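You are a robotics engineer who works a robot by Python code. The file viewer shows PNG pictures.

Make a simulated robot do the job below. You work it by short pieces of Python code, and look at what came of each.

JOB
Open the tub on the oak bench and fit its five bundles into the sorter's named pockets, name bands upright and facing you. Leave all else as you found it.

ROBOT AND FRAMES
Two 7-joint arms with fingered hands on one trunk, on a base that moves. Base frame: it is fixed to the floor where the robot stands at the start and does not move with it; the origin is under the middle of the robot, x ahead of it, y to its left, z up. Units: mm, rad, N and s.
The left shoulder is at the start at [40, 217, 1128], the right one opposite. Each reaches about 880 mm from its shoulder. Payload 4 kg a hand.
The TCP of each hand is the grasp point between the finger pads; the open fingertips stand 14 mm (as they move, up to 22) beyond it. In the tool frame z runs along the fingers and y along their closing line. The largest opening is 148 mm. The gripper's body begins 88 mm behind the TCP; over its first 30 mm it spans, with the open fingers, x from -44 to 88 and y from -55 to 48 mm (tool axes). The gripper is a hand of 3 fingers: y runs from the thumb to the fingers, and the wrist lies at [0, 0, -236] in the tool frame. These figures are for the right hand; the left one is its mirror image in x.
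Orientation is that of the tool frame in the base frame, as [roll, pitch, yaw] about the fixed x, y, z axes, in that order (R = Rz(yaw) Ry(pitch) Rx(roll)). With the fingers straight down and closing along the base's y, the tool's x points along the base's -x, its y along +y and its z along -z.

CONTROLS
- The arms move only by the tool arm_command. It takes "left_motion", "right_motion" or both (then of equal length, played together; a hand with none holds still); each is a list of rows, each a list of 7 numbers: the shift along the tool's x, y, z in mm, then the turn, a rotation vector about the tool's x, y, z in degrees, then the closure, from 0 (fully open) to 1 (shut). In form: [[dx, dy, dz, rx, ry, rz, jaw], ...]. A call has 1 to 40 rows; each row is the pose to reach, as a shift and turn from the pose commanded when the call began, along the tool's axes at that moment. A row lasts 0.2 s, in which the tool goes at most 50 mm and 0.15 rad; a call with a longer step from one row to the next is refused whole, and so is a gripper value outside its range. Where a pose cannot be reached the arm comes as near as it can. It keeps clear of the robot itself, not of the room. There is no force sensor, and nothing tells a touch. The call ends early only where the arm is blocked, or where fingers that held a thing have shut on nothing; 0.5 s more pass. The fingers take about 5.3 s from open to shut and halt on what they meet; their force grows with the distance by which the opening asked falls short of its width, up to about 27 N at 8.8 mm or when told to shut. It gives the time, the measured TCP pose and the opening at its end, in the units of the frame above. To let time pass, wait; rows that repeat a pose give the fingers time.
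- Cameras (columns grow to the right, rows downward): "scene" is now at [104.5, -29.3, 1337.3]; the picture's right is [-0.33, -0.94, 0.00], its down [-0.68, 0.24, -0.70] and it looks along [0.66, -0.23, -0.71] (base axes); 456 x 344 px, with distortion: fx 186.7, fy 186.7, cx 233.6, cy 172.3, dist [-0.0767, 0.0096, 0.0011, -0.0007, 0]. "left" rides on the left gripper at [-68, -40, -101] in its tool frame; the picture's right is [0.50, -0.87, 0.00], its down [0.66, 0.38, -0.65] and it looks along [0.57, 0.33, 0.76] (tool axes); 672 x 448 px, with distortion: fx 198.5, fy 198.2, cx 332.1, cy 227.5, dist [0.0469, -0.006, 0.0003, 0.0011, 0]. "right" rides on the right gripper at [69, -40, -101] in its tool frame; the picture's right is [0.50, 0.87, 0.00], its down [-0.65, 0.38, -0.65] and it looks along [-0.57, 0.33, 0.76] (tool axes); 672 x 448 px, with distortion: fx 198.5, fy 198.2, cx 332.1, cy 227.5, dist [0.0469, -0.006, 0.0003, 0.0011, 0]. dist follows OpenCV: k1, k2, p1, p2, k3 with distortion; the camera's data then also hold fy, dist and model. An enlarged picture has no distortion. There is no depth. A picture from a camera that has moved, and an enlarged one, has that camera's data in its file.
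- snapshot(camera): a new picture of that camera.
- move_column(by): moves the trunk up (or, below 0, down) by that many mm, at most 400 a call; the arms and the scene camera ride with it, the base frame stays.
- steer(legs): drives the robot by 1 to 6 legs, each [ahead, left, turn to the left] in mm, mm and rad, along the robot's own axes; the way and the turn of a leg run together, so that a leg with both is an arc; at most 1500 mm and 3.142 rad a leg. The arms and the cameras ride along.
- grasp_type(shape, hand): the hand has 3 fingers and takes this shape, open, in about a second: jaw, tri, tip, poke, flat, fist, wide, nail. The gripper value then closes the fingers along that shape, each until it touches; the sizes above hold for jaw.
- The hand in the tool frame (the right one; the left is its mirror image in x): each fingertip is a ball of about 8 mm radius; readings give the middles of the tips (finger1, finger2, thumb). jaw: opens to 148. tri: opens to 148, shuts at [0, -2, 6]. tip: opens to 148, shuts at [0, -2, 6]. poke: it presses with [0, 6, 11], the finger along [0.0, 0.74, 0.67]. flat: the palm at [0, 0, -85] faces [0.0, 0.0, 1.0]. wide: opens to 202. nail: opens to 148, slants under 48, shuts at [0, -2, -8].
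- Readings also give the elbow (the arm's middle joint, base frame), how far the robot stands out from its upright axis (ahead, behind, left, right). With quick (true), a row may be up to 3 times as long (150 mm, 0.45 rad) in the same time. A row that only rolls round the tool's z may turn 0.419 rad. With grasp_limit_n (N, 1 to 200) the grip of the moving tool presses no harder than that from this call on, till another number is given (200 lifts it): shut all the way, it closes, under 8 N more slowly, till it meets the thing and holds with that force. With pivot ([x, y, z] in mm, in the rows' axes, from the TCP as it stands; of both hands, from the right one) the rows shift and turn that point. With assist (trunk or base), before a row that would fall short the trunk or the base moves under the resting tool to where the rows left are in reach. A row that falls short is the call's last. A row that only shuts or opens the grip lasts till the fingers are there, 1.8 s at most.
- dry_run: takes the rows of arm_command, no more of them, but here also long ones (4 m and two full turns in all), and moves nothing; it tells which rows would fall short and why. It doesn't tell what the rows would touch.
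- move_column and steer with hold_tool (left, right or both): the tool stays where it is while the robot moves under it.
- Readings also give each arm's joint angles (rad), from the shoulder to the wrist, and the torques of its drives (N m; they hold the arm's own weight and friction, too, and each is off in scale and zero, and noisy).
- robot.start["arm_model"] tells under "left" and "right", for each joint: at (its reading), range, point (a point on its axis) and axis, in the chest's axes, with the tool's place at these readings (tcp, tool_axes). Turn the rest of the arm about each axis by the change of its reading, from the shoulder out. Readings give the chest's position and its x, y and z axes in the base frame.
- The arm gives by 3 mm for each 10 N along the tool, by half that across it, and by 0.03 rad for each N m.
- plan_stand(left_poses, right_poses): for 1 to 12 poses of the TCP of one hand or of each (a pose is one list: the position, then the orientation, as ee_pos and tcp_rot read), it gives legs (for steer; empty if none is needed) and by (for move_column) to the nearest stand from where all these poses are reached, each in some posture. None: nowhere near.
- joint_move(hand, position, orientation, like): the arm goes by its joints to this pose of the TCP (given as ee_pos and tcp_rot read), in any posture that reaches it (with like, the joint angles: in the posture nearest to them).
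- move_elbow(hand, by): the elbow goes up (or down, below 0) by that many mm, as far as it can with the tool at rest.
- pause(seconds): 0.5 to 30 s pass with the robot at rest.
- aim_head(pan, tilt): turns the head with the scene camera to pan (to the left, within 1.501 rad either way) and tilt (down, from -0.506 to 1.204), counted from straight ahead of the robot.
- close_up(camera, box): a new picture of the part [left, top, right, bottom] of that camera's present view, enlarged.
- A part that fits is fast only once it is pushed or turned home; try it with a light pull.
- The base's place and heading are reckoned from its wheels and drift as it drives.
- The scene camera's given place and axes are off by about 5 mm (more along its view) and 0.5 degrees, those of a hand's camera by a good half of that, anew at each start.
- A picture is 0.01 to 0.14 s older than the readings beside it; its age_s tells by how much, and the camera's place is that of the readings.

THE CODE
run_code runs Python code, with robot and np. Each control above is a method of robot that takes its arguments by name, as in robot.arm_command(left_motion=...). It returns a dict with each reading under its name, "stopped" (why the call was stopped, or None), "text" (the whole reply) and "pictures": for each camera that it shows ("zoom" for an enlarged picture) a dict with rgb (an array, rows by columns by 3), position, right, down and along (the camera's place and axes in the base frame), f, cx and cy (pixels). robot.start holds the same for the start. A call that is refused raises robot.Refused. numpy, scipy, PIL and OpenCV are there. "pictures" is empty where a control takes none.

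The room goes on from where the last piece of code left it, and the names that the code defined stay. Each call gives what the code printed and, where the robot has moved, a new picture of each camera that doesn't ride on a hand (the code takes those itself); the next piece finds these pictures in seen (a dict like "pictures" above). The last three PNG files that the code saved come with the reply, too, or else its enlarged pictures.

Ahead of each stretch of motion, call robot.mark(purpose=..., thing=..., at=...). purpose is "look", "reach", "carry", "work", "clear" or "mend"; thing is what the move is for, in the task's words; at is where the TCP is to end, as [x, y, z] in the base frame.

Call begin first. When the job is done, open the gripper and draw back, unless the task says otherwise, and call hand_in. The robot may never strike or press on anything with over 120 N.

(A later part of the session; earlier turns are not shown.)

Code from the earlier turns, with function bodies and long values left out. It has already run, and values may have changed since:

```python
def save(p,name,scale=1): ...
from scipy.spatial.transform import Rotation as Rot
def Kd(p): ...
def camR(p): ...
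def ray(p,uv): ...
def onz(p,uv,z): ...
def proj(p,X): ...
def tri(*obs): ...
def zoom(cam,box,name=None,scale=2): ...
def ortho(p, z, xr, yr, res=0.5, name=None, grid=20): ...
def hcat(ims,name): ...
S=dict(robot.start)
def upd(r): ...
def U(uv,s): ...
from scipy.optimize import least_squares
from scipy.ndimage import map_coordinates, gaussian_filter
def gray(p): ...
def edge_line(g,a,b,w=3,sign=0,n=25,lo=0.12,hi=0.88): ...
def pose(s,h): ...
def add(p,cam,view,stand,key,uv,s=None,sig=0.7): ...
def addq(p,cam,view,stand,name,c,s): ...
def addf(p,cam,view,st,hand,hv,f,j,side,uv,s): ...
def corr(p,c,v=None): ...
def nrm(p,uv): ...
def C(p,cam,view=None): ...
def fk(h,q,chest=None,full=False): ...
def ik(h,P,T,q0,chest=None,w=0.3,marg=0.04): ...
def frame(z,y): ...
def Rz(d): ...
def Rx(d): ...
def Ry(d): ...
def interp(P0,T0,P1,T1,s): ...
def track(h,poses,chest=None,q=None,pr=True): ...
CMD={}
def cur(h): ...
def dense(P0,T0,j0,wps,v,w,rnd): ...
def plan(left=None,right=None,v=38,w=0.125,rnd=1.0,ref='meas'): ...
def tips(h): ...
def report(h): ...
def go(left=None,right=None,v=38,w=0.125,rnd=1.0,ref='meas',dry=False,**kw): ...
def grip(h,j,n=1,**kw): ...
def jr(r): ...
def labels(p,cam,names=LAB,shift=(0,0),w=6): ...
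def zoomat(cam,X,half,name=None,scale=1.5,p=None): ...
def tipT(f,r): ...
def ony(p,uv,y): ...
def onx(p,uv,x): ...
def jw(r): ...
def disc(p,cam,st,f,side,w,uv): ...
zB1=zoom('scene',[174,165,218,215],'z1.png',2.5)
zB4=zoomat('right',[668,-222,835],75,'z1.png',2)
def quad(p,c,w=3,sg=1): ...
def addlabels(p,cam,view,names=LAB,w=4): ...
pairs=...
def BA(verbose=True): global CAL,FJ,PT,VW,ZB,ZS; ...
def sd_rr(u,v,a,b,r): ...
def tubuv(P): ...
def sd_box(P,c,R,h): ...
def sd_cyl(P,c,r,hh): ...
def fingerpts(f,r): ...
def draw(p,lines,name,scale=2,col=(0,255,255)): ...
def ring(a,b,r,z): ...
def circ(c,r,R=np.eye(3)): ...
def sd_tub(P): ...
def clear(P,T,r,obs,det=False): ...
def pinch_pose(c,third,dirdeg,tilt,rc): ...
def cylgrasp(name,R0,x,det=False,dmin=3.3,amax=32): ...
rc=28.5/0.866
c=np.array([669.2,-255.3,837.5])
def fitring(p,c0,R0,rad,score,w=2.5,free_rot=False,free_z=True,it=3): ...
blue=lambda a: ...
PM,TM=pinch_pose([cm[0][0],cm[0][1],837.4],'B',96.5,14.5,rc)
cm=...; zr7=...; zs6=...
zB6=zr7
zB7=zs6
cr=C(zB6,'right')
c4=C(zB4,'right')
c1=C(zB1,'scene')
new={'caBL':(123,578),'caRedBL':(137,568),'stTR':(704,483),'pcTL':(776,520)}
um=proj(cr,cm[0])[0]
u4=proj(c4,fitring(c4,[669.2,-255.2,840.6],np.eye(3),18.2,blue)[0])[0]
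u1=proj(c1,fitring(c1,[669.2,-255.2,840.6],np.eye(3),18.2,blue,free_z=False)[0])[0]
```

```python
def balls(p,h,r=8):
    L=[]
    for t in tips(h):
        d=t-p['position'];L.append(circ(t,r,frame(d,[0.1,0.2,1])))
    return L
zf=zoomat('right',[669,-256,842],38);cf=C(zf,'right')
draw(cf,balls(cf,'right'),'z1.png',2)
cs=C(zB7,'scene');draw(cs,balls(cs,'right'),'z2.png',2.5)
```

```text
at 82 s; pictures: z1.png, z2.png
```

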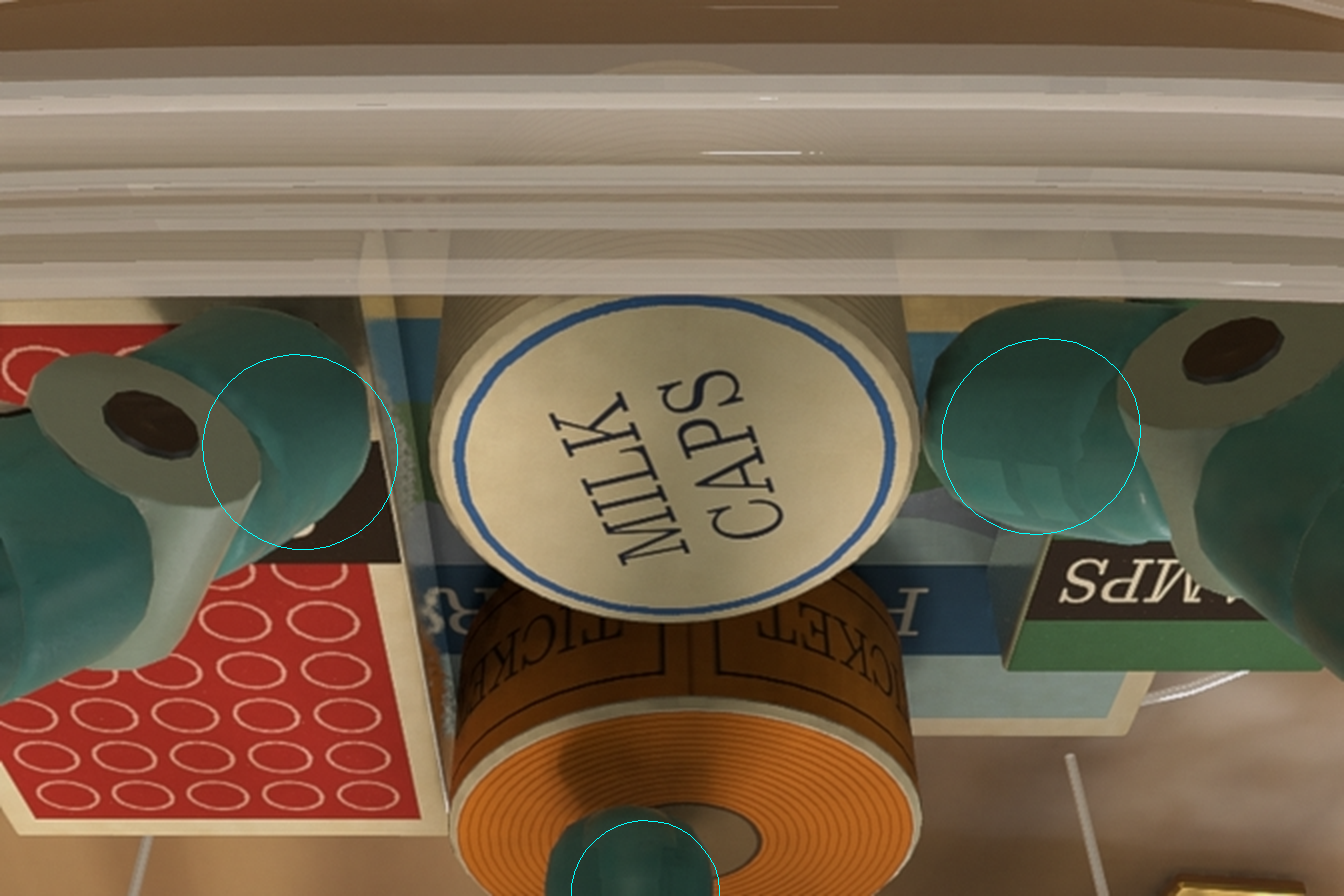

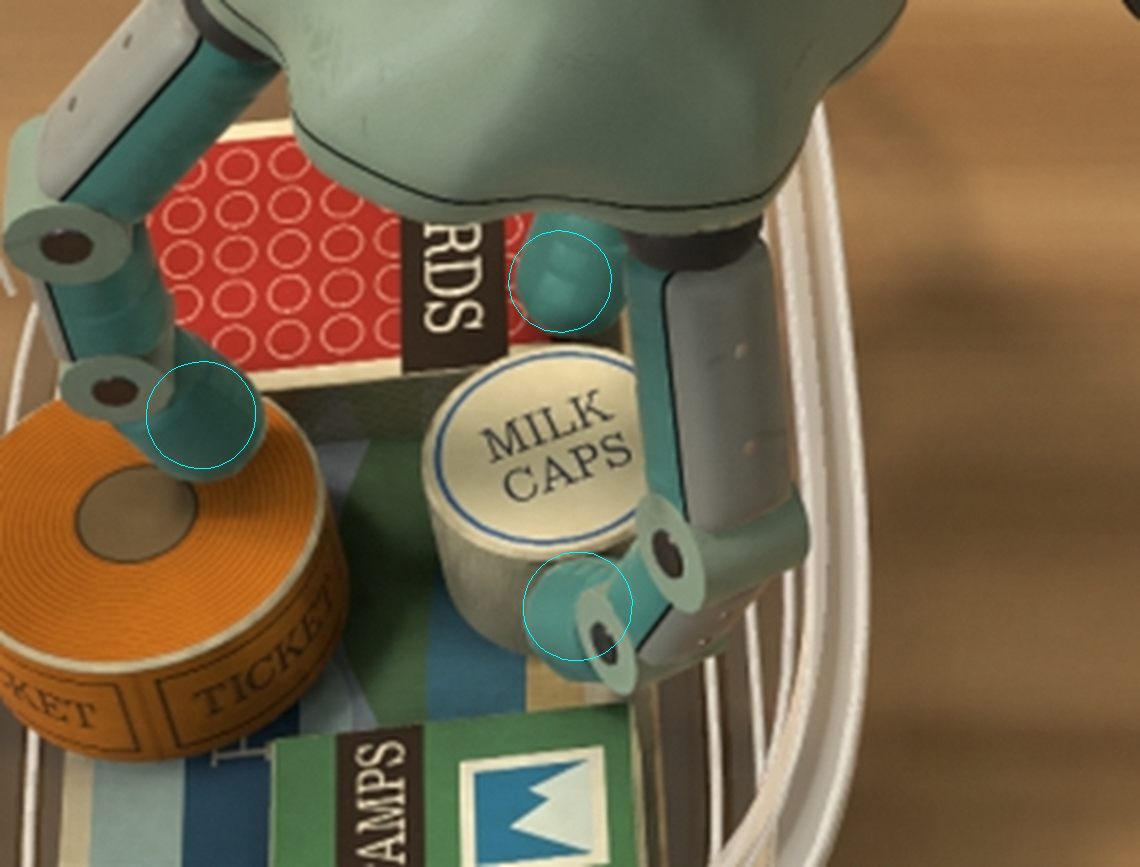

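```python
uu=Rz(6.5)@[1,0,0];P0=CMD['right'][0]
r=go(None,[(P0+[0,0,3.8]-1*uu,TM),(P0+[0,0,3.8]-9*uu,TM),(P0+[0,0,0.8]-9.5*uu,TM,jr(rc+1.5))],v=2.5,ref='cmd',rnd=0.5);print(tips('right'))
zf=zoomat('right',[664,-256,842],45,'z1.png');cm=fitring(C(zf,'right'),[665,-254.5,842],np.eye(3),18.2,blue,w=4);print(cm[0],cm[2:])
zs6=zoom('scene',[185,165,230,205],'z2.png',2)
```

```text
right t 84.1 pos [ 659.5 -242.3  849.1] dP [ 0.5 -1.7  1. ] dR [-0.1  0.3 -0.2] gap 52.9 q [1.39, 0.11, -1.47, 1.55, -2.2, 1.68, 1.32] tq [15.63, -2.64, 5.43, 1.76, 0.12, -0.07, -0.1] tipsT [[29.6, 17.3, 6.1], [-29.8, 17.3, 6.3], [0.2, -34.9, 5.1]]
[[ 631.5 -260.4  839.1]
 [ 655.6 -207.6  851.6]
 [ 691.1 -254.7  839.6]]
[ 661.8 -248.2  841.3] (59, np.float64(0.0004066958984034865), np.float64(0.06425761216767248))
at 84 s; pictures: scene, z1.png, z2.png
```

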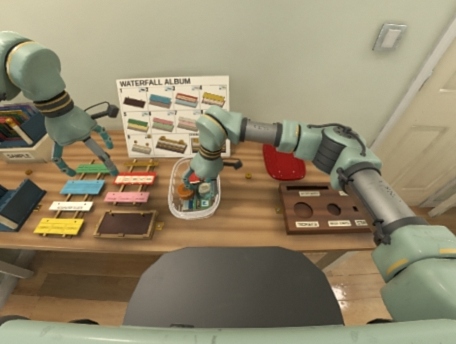

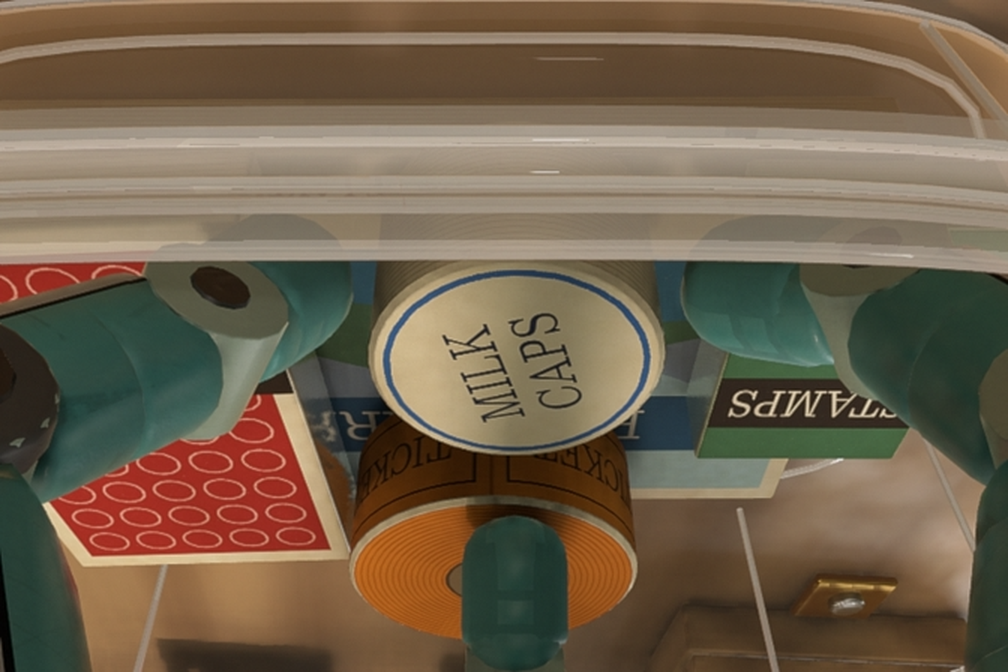

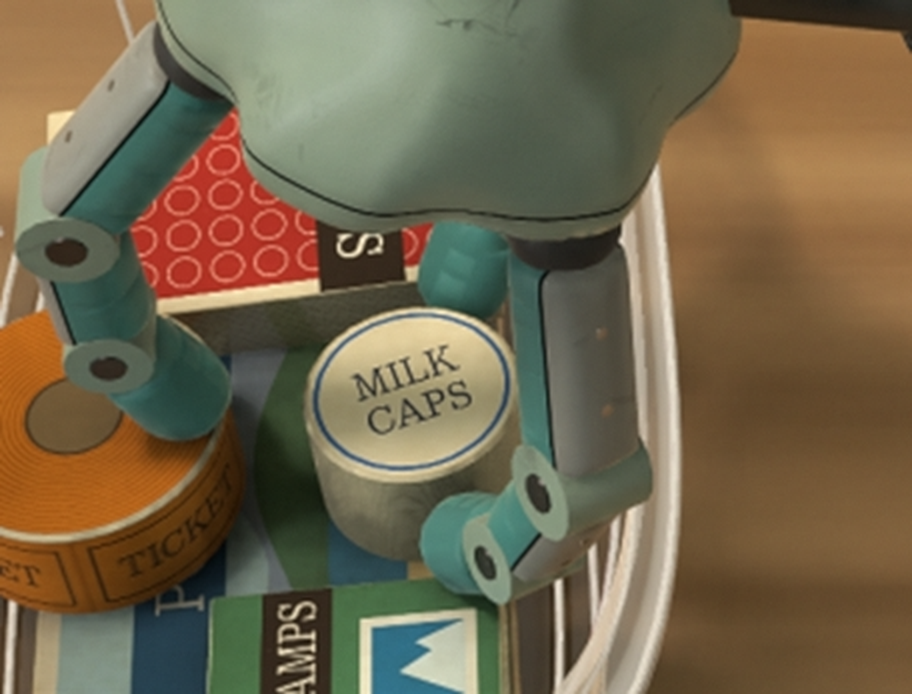

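```python
PM,TM=pinch_pose([cm[0][0],cm[0][1],837.8],'B',95,14.5,rc)
r=go(None,[(PM,TM)],v=3,rnd=0.5);print(tips('right'))
zf=zoomat('right',[662,-250,842],45);cm=fitring(C(zf,'right'),cm[0],np.eye(3),18.2,blue,w=4);print(cm[0],cm[2:])
t=tips('right');off=cm[0]-(t[0]+t[2])/2;print('off',off)
if np.linalg.norm(off[:2])<3.5:
    r=grip('right',jr(rc-3),n=2,grasp_limit_n=10);print(tips('right'))
zf=zoomat('right',[662,-250,842],45,'z1.png');cm=fitring(C(zf,'right'),cm[0],np.eye(3),18.2,blue,w=4,free_rot=True);print(cm[0],np.round(cm[1][:,2],3).tolist(),cm[2:])
zs6=zoom('scene',[180,165,225,205],'z2.png',2)
```

```text
right t 85.5 pos [ 660.9 -233.9  847. ] dP [ 0.3 -0.1 -0.7] dR [0.5 0.1 0. ] gap 51.4 q [1.38, 0.1, -1.47, 1.54, -2.21, 1.67, 1.35] tq [14.73, -3.43, 4.75, 1.06, -0.21, -0.17, 0.03] tipsT [[29.6, 17.3, 6.1], [-28.4, 17.2, 5.8], [0.5, -33.9, 6.9]]
[[ 632.5 -251.3  836.7]
 [ 657.3 -200.5  850. ]
 [ 691.2 -246.3  835.8]]
[ 662.6 -247.4  841.5] (60, np.float64(-8.430276320166759e-05), np.float64(0.0614098872068629))
off [0.7 1.4 5.3]
right t 87.0 pos [ 661.1 -233.5  847. ] dP [ 0.5  0.3 -0.7] dR [0.5 0.1 0. ] gap 46.0 q [1.38, 0.1, -1.47, 1.54, -2.21, 1.67, 1.35] tq [15.14, -3.15, 4.29, 1.21, -0.03, 0.05, -0.06] tipsT [[25.8, 14.6, 4.5], [-20.5, 12.3, 3.2], [0.6, -29.7, 4.9]]
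[[ 636.8 -249.1  838.8]
 [ 658.6 -209.7  850.1]
 [ 687.6 -244.8  838.3]]
[ 664.2 -246.5  841.8] [0.015, -0.01, 1.0] (60, np.float64(-0.00024156457860401067), np.float64(0.057847716879490314))
at 87 s; pictures: scene, z1.png, z2.png
```

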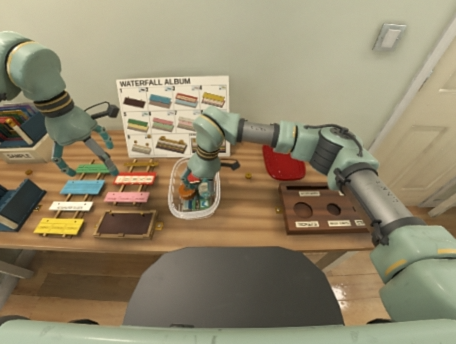

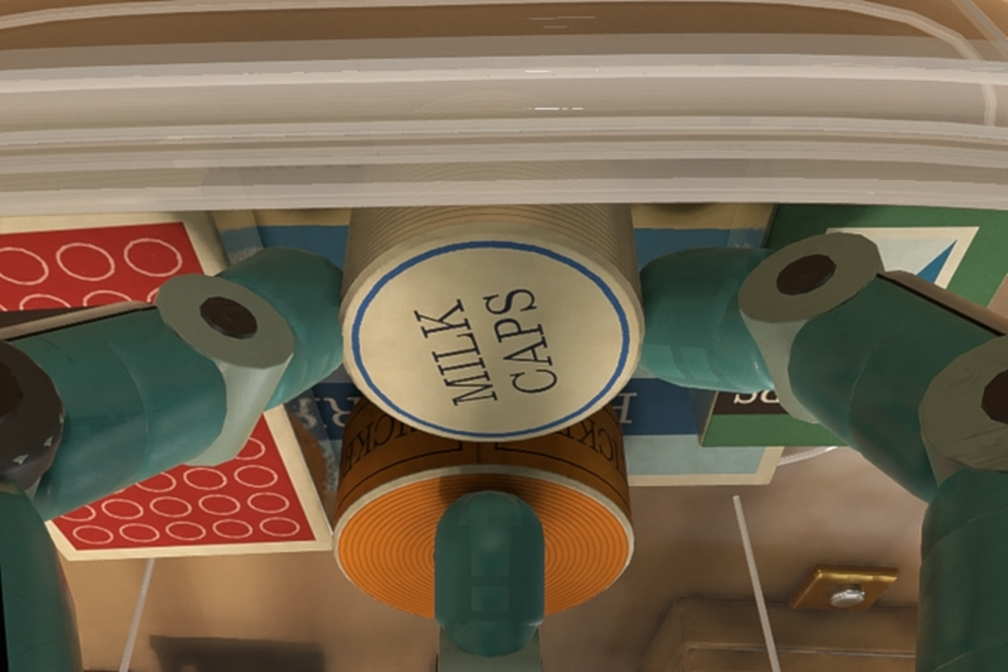

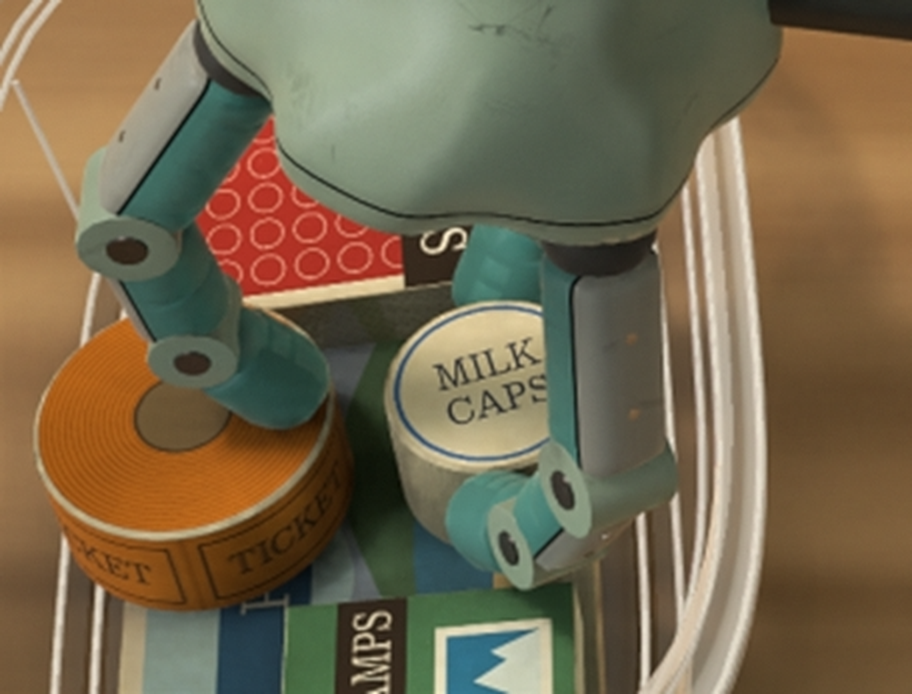

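```python
robot.mark(purpose='carry',thing='milk caps bundle',at=[584,-639,857])
P0=CMD['right'][0];Pm,Tm=cur('right');rel=Tm.T@(cm[0]-Pm)
r=go(None,[(P0+[0,1,30],TM)],v=8,ref='cmd');print(tips('right'))
Pm,Tm=cur('right');c0=Pm+Tm@rel
zf=zoomat('right',c0,45,'z1.png');cm=fitring(C(zf,'right'),c0,np.eye(3),18.2,blue,w=4,free_rot=True);print(cm[0],np.round(cm[1][:,2],3).tolist(),cm[2:],Tm.T@(cm[0]-Pm),rel)
zs6=zoom('scene',[180,155,230,205],'z2.png',2)
ortho(C(zf,'right'),cm[0][2],(cm[0][0]-25,cm[0][0]+25),(cm[0][1]-25,cm[0][1]+25),0.07,'z3.png',5)
```

```text
right t 88.8 pos [ 660.9 -232.8  875.6] dP [ 0.3  0.  -2.1] dR [ 0.1 -0.1 -0. ] gap 44.7 q [1.44, 0.09, -1.45, 1.55, -2.18, 1.71, 1.35] tq [17.73, -2.55, 6.51, 1.33, 0.08, -0.11, -0.04] tipsT [[27.1, 16.4, 5.7], [-23.9, 14.4, 4.6], [-0.1, -29.4, 6.1]]
[[ 634.4 -248.5  866.2]
 [ 657.9 -204.8  878.2]
 [ 687.4 -243.1  866. ]]
[ 663.6 -244.2  869.5] [0.015, 0.002, 1.0] (60, np.float64(-9.365244485461943e-05), np.float64(0.05039068805368604)) [10.2 -7.9  3. ] [11.3 -8.7  1.6]
at 89 s; pictures: scene, z1.png, z2.png, z3.png
```

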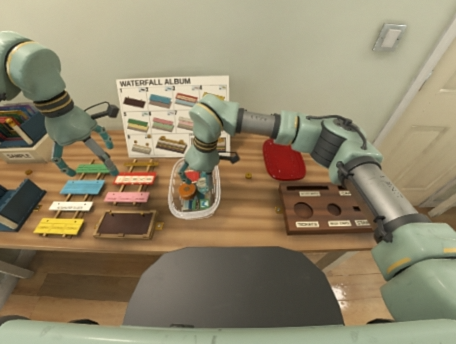

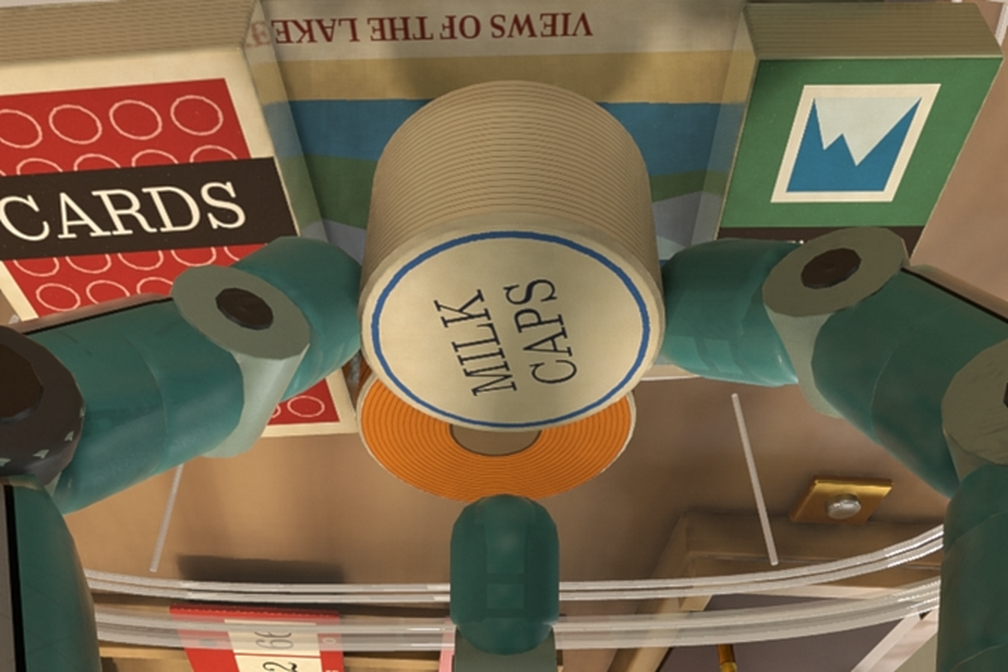

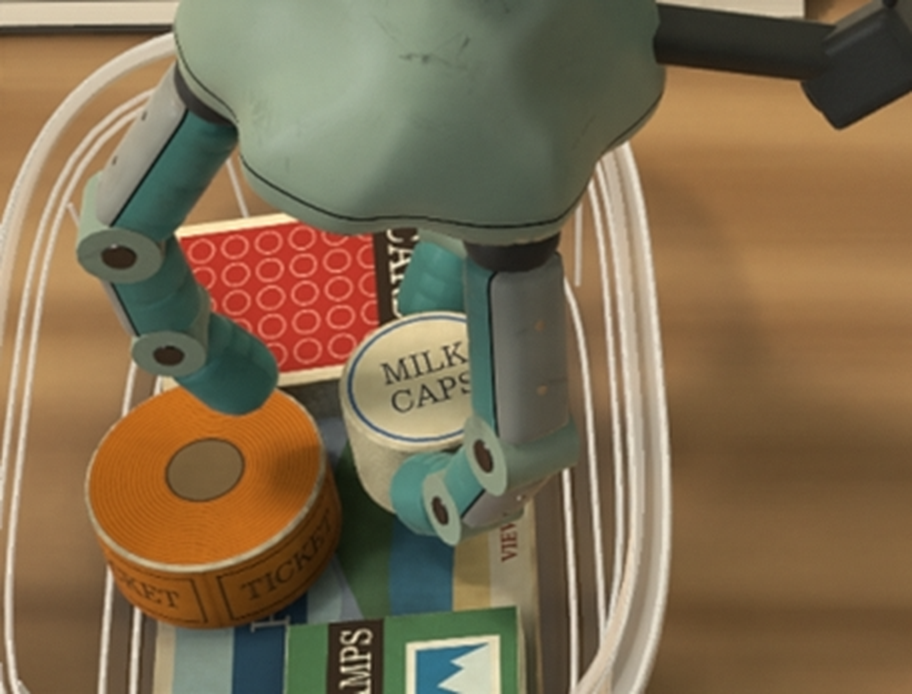

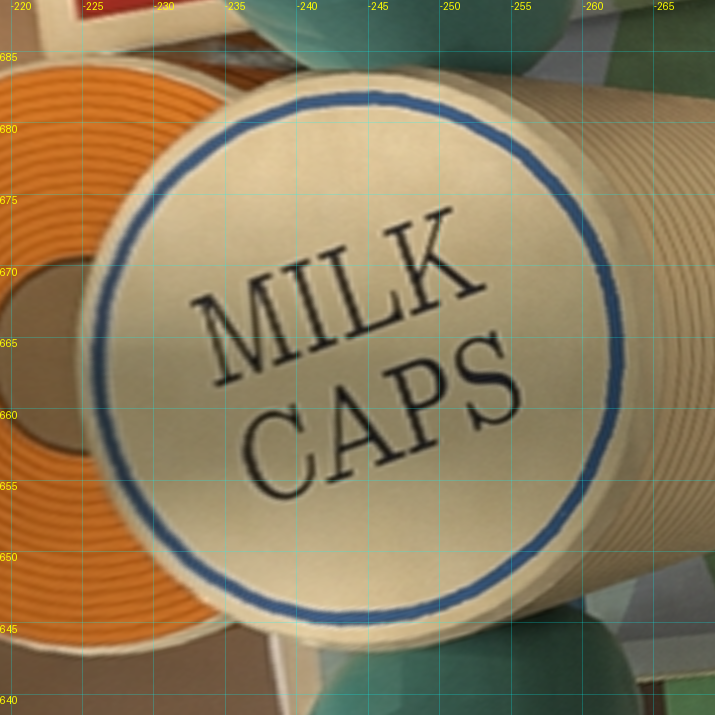

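```python
def grasp_rel(h,c,R): P,T=cur(h);return T.T@(np.array(c)-P),T.T@R
def hand_for(rel,c,R): T=R@rel[1].T;return np.array(c,float)-T@rel[0],T
relM=grasp_rel('right',cm[0],cm[1]@Rz(20.2))
POCK={'milk':np.array([579.2,-652.3]),'roll':np.array([579.4,-555.1]),'stamps':np.array([579,-735.5]),'cards':np.array([661.2,-725.7]),'post':np.array([661.6,-590.4])}
P1,T1=hand_for(relM,[*POCK['milk'],868],np.eye(3));P0,T0=cur('right')
wr=[(P0+[0,0,52],T0,None,18),(P1+[3,15,42],T1),(P1,T1,None,12)]
r=go(None,wr,v=34)
def seecaps(name='z1.png',half=55):
    Pm,Tm=cur('right');c0=Pm+Tm@relM[0]
    zf=zoomat('right',c0-[0,0,20],half,name,1.8);cm=fitring(C(zf,'right'),c0,Tm@relM[1],18.2,blue,w=4,free_rot=True)
    print('top',cm[0],'tilt',np.degrees(cm[1][:2,2]),'bottom',cm[0]-26*cm[1][:,2],cm[2:]);return zf,cm
zf,cm=seecaps()
zs6=zoom('scene',[270,160,390,245],'z2.png',2.5)
zw=zoom('right',[150,0,520,300],'z3.png',1.5)
```

```text
right t 94.5 pos [ 580.3 -640.4  874.1] dP [-0.2  0.2 -0. ] dR [-0.   0.2  0.1] gap 43.1 q [1.3, 1.26, -1.32, 2.19, -2.05, 1.63, 1.21] tq [9.58, 0.65, 5.99, 1.04, 0.12, -0.09, -0.04] tipsT [[24.6, 17.2, 5.5], [-20.5, 11.2, 4.6], [-0.2, -28.6, 5.1]]
top [ 577.  -652.   867.5] tilt [-0.8 -0.9] bottom [ 577.4 -651.6  841.5] (60, np.float64(-0.0010881340923995471), np.float64(0.05791175760463606))
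at 95 s; pictures: scene, z1.png, z2.png, z3.png
```

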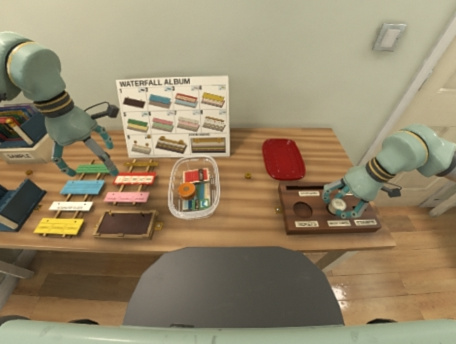

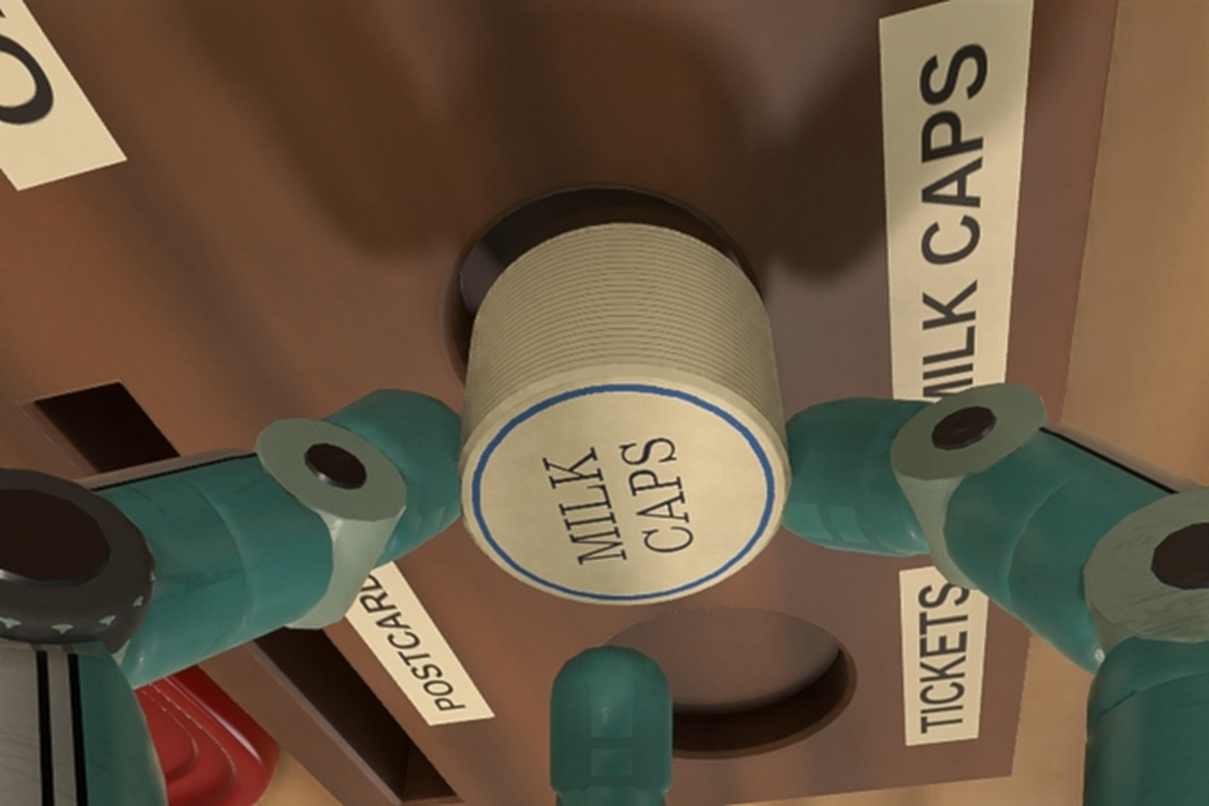

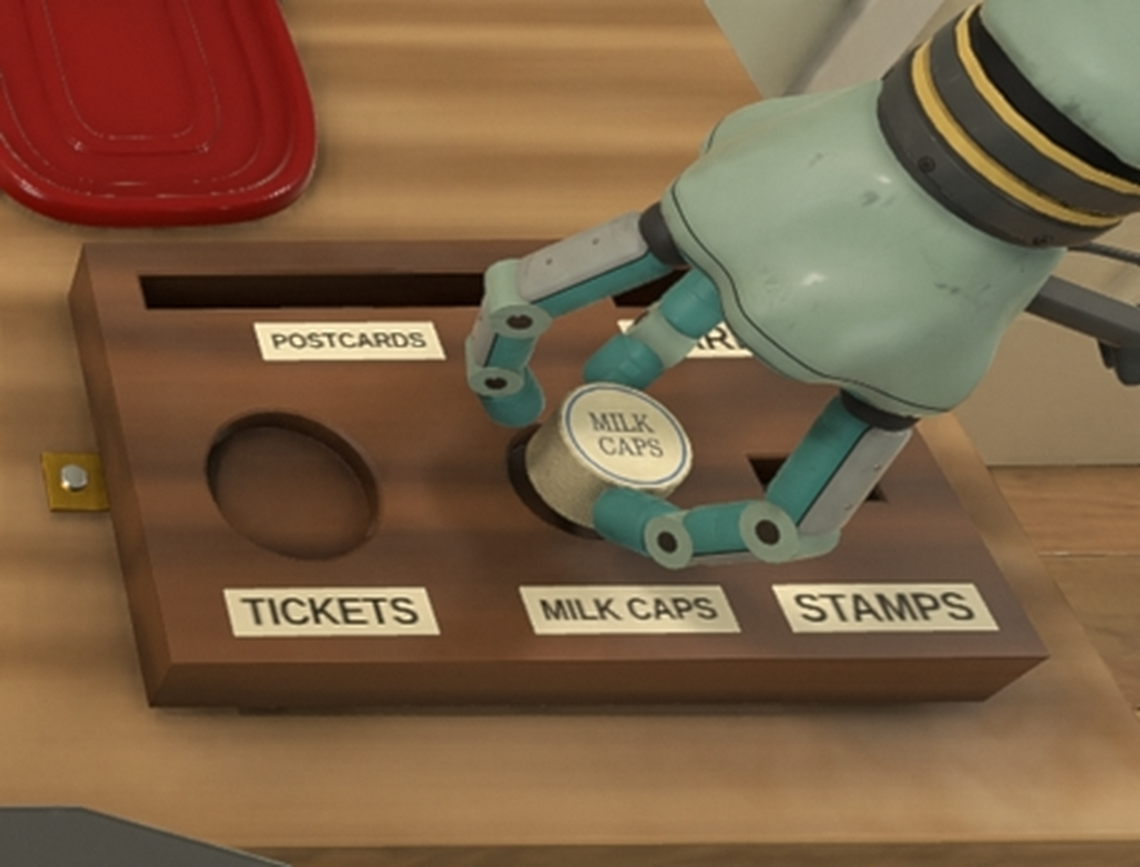

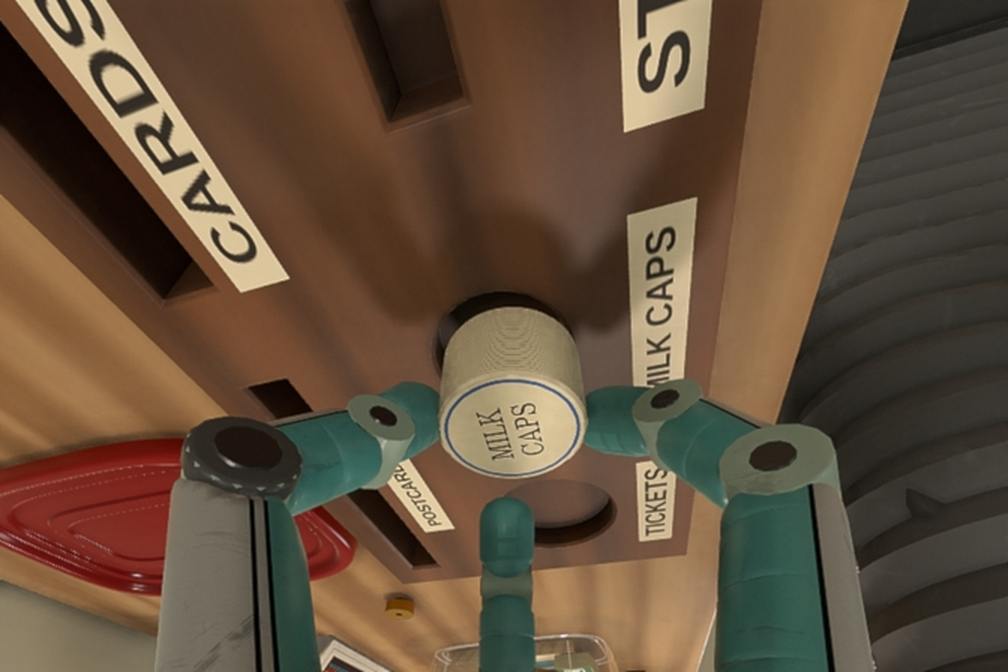

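```python
def reg(p,cam,pts,s):
    c=C(p,cam);X=np.array([PT['s_'+k] for k in pts]);uv=np.array([U(v,s) for v in pts.values()])
    def mk(x):
        q=dict(c);R=Rot.from_rotvec(x[:3]).as_matrix()@camR(c);q.update(position=c['position']+x[3:],right=R[:,0],down=R[:,1],along=R[:,2]);return q
    so=least_squares(lambda x:np.r_[(proj(mk(x),X)-uv).ravel()/0.6,x/[.01,.01,.01,3,3,3]],np.zeros(6),loss='soft_l1');x=so.x
    print('reg rot',np.round(np.degrees(x[:3]),2).tolist(),'t',x[3:],'res',np.abs(so.fun[:-6]).max().round(1))
    R=Rot.from_rotvec(x[:3]).as_matrix();return R,c['position']+x[3:]-R@c['position']
Rr,tr=reg(zw,'right',{'caBL':(290,278),'caTL':(241,293),'stTL':(624,133),'stBL':(705,108),'miTR':(627,214),'miBR':(697,196),'tiTL':(639,542),'tiBL':(672,539),'pcBL':(455,528),'pcTL':(427,533)},1.5)
top=Rr@cm[0]+tr;n=Rr@cm[1][:,2];print(top,np.degrees(n[:2]),top-26*n)
cf=C(zf,'right')
draw(cf,[(circ([*POCK['milk'],ZS],23)-tr)@Rr,circ(cm[0]-26*cm[1][:,2],20.5,cm[1])],'z1.png',2)
```

```text
reg rot [-0.1, -0.06, -0.01] t [-0.5 -0.3  0.3] res 1.8
[ 576.6 -652.4  867.6] [-0.8 -0.8] [ 577.  -652.   841.6]
at 95 s; pictures: z1.png
```

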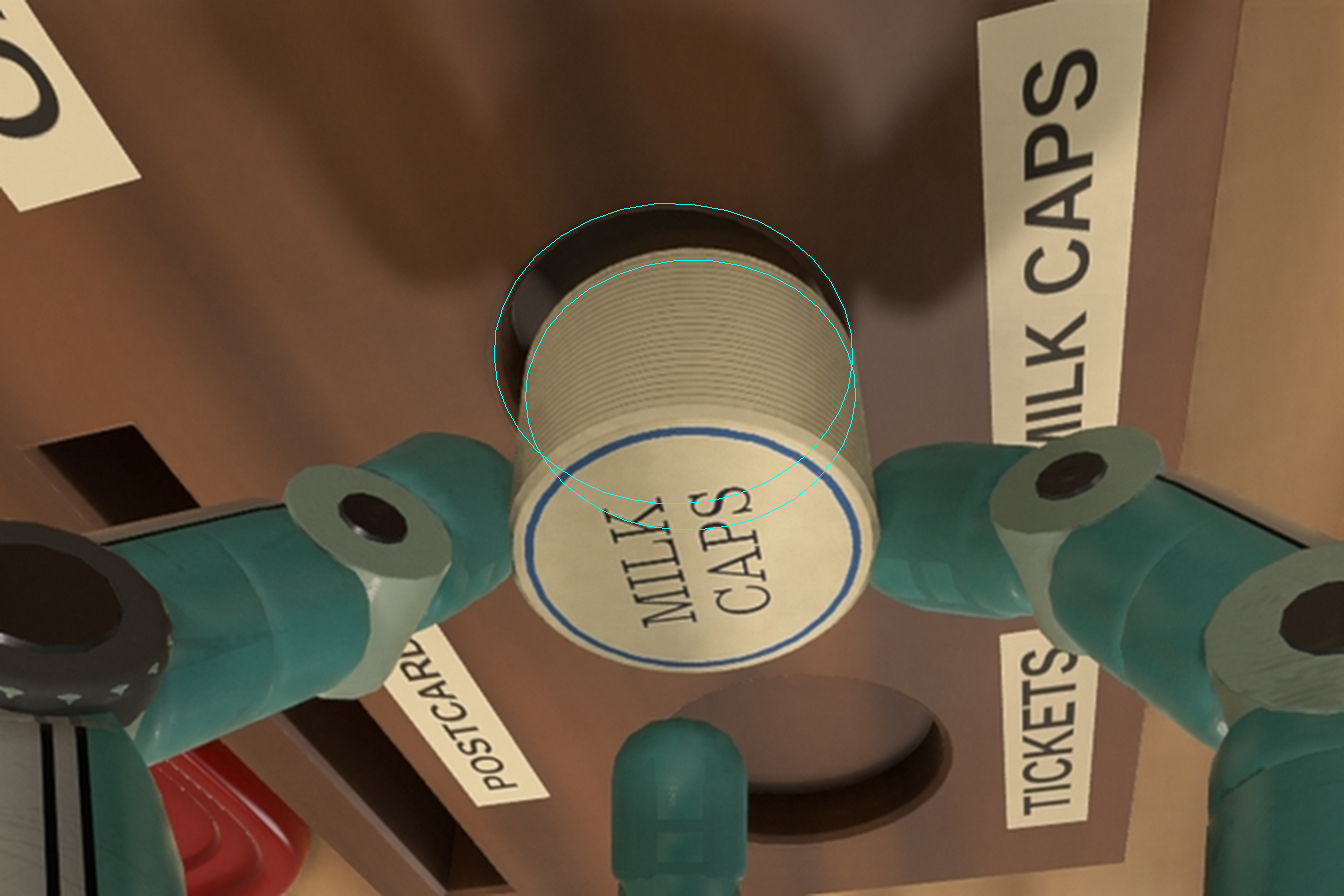

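```python
P0,T0=CMD['right'];d=np.array([2.4,-0.1,0])
r=go(None,[(P0+d+[0,0,-2],T0),(P0+d+[0,0,-17],T0)],v=3,ref='cmd',rnd=0.6)
zf,cm=seecaps();print(Rr@cm[0]+tr);print(tips('right'))
zs6=zoom('scene',[310,185,365,225],'z2.png',2)
```

```text
right t 96.8 pos [ 582.1 -639.6  856.8] dP [-0.8  1.1 -0.3] dR [-0.2  0.   0. ] gap 42.1 q [1.25, 1.25, -1.34, 2.18, -2.08, 1.58, 1.22] tq [8.65, 1.93, 5.01, 0.74, 0.09, 0.39, -0.05] tipsT [[25.3, 15.7, 6.1], [-20.4, 11.8, 4.0], [-0.2, -29.9, 6.5]]
top [ 564.  -738.6  922.9] tilt [-50.7 -15.3] bottom [ 587.1 -731.7  932.8] (19, np.float64(3.3442596337576298e-06), np.float64(3.185978876898058e-06))
[ 563.6 -739.   923.2]
[[ 553.8 -644.4  846.9]
 [ 588.3 -616.6  858.8]
 [ 604.  -658.7  847.3]]
at 97 s; pictures: scene, z1.png, z2.png
```

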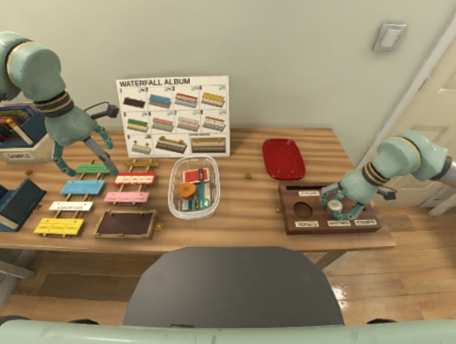

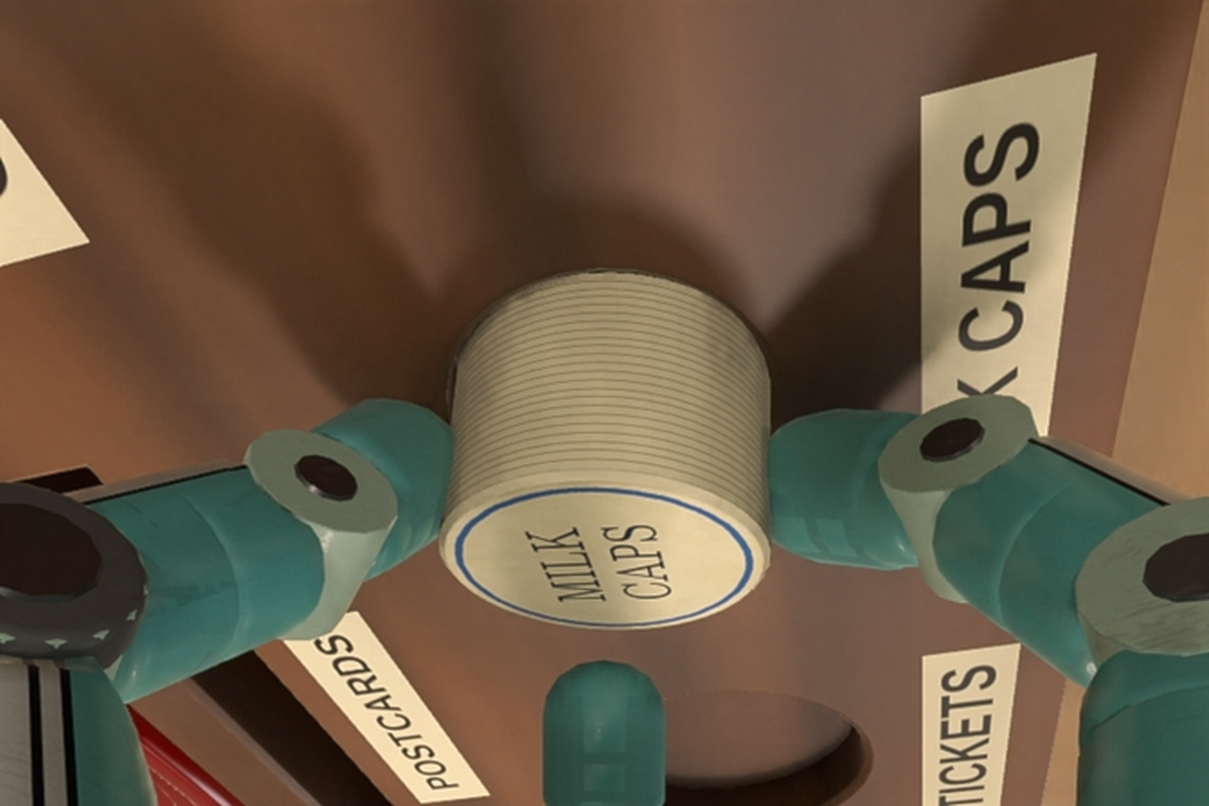

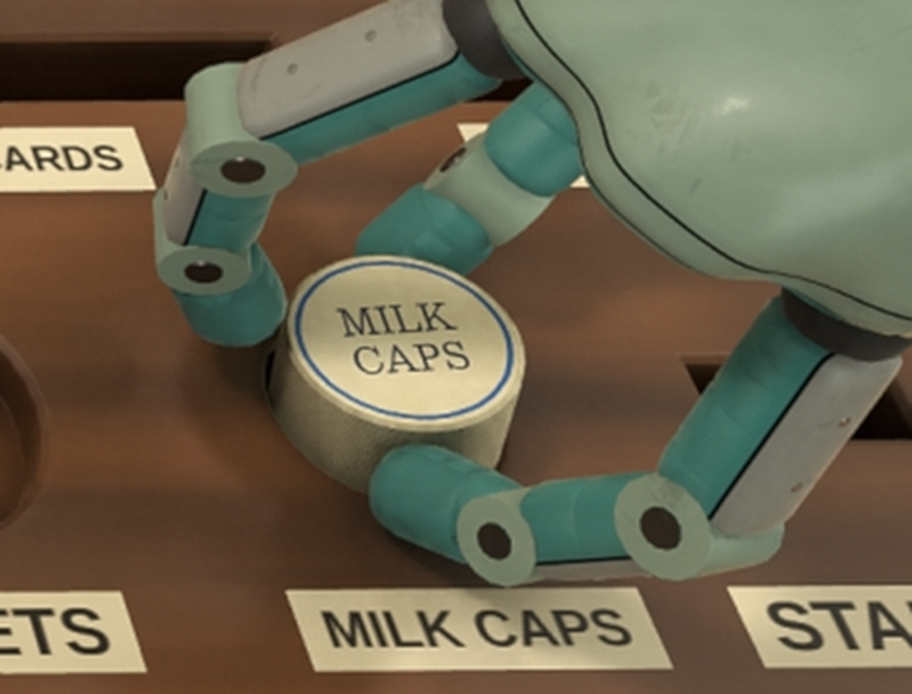

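```python
def ringauto(p,cam,c0,R0,rad=18.2,thr=8):
    c=C(p,cam);b=blue(p['rgb'].astype(float));u=proj(c,c0)[0];d=np.linalg.norm(c0-c['position']);vv,uu_=np.nonzero(b>thr)
    m=np.hypot(uu_-u[0],vv-u[1])<30*p['f']/d;g=p['rgb'][vv,uu_].astype(int);m&=g[:,2]>g[:,1]+3
    V=np.c_[(uu_[m]-p['cx'])/p['f'],(vv[m]-p['cy'])/p['f'],np.ones(m.sum())]@camR(c).T;o=c['position']
    def f(x):
        cc=c0+x[:3];n=(Rot.from_rotvec([x[3],x[4],0]).as_matrix()@R0)[:,2];X=o+V*(((cc-o)@n)/(V@n))[:,None];return np.r_[np.linalg.norm(X-cc,axis=1)-rad,0.02*x]
    x=least_squares(f,np.zeros(5),loss='soft_l1').x
    return fitring(c,c0+x[:3],Rot.from_rotvec([x[3],x[4],0]).as_matrix()@R0,rad,blue,w=2,free_rot=True)
cm=ringauto(zf,'right',np.array([579,-650,859.]),Rx(-10));print(cm[0],np.degrees(cm[1][:2,2]),cm[2:],'bottom',cm[0]-28.5*cm[1][:,2])
cs=fitring(C(zs6,'scene'),cm[0],cm[1],18.2,blue,w=3,free_rot=True);print(cs[0],np.degrees(cs[1][:2,2]),cs[2:])
print(tri((C(zf,'right'),proj(C(zf,'right'),cm[0])[0]),(C(zs6,'scene'),proj(C(zs6,'scene'),cs[0])[0])))
cf=C(zf,'right')
draw(cf,[(circ([*POCK['milk'],ZS],23)-tr)@Rr,circ(cm[0]-28.5*cm[1][:,2],20.5,cm[1])],'z1.png',2)
```

```text
[ 583.1 -645.5  854.3] [ 5.6 12.2] (45, np.float64(2.7503570399368804e-05), np.float64(0.06333815816313758)) bottom [ 580.3 -651.6  826.6]
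[ 583.1 -650.6  851.4] [ 5.7 12.7] (53, np.float64(-0.0008563789888692657), np.float64(0.08776783178790538))
(array([ 581.6, -647.9,  855.9]), [1.0, 1.0])
at 97 s; pictures: z1.png
```

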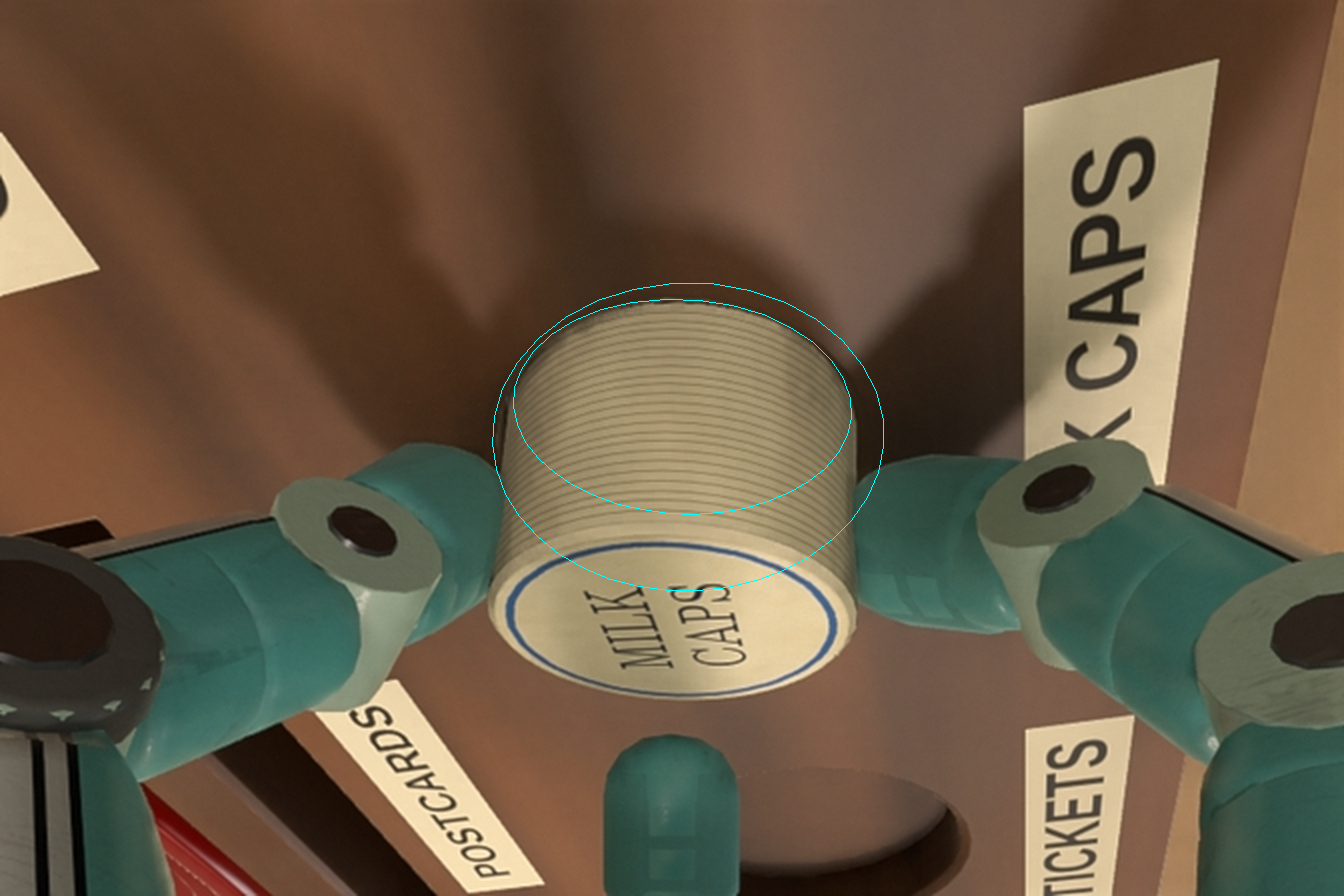

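```python
robot.mark(purpose='mend',thing='milk caps bundle',at=[582,-640,856])
def capspose(c0,R0):
    zf=zoomat('right',c0-[0,0,15],50,'z1.png',1.5);zs=zoomat('scene',c0,45,'z2.png',2)
    cm=ringauto(zf,'right',c0,R0,17.8);cs=fitring(C(zs,'scene'),cm[0],cm[1],17.8,blue,w=4,free_z=False)
    X,e=tri((C(zf,'right'),proj(C(zf,'right'),cm[0])[0]),(C(zs,'scene'),proj(C(zs,'scene'),cs[0])[0]))
    print('hand',cm[0],'tri',X,e,'tilt',np.degrees(cm[1][:2,2]),'bottom',X-28*cm[1][:,2],cm[2],cs[2]);return X,cm[1],zf
def tiltR(n): a=np.cross([0,0,1],n);return Rot.from_rotvec(a/np.linalg.norm(a)*np.arcsin(np.linalg.norm(a))).as_matrix()
relM=grasp_rel('right',[582,-647.9,855.9],tiltR(cm[1][:,2]))
P1,T1=hand_for(relM,[579.6,-652.0,861.5],np.eye(3))
r=go(None,[(P1,T1)],v=3,w=0.06,rnd=0.6)
Pm,Tm=cur('right');X,Rm,zf=capspose(Pm+Tm@relM[0],Tm@relM[1])
```

```text
right t 98.6 pos [ 579.8 -644.2  864.8] dP [ 0.3 -0.1  0.6] dR [ 0.1 -0.1 -0.2] gap 43.1 q [1.12, 1.41, -1.26, 2.16, -1.82, 1.24, 1.12] tq [8.29, 3.3, 5.47, 0.94, 0.12, -0.02, 0.03] tipsT [[26.3, 15.6, 5.1], [-22.0, 13.3, 6.0], [-0.2, -29.9, 6.5]]
hand [ 580.6 -654.5  860.5] tri [ 579.7 -654.   859.6] [1.2, 1.2] tilt [-0.5  1.1] bottom [ 580.  -654.5  831.6] 45 60
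at 99 s; pictures: scene, z1.png, z2.png
```

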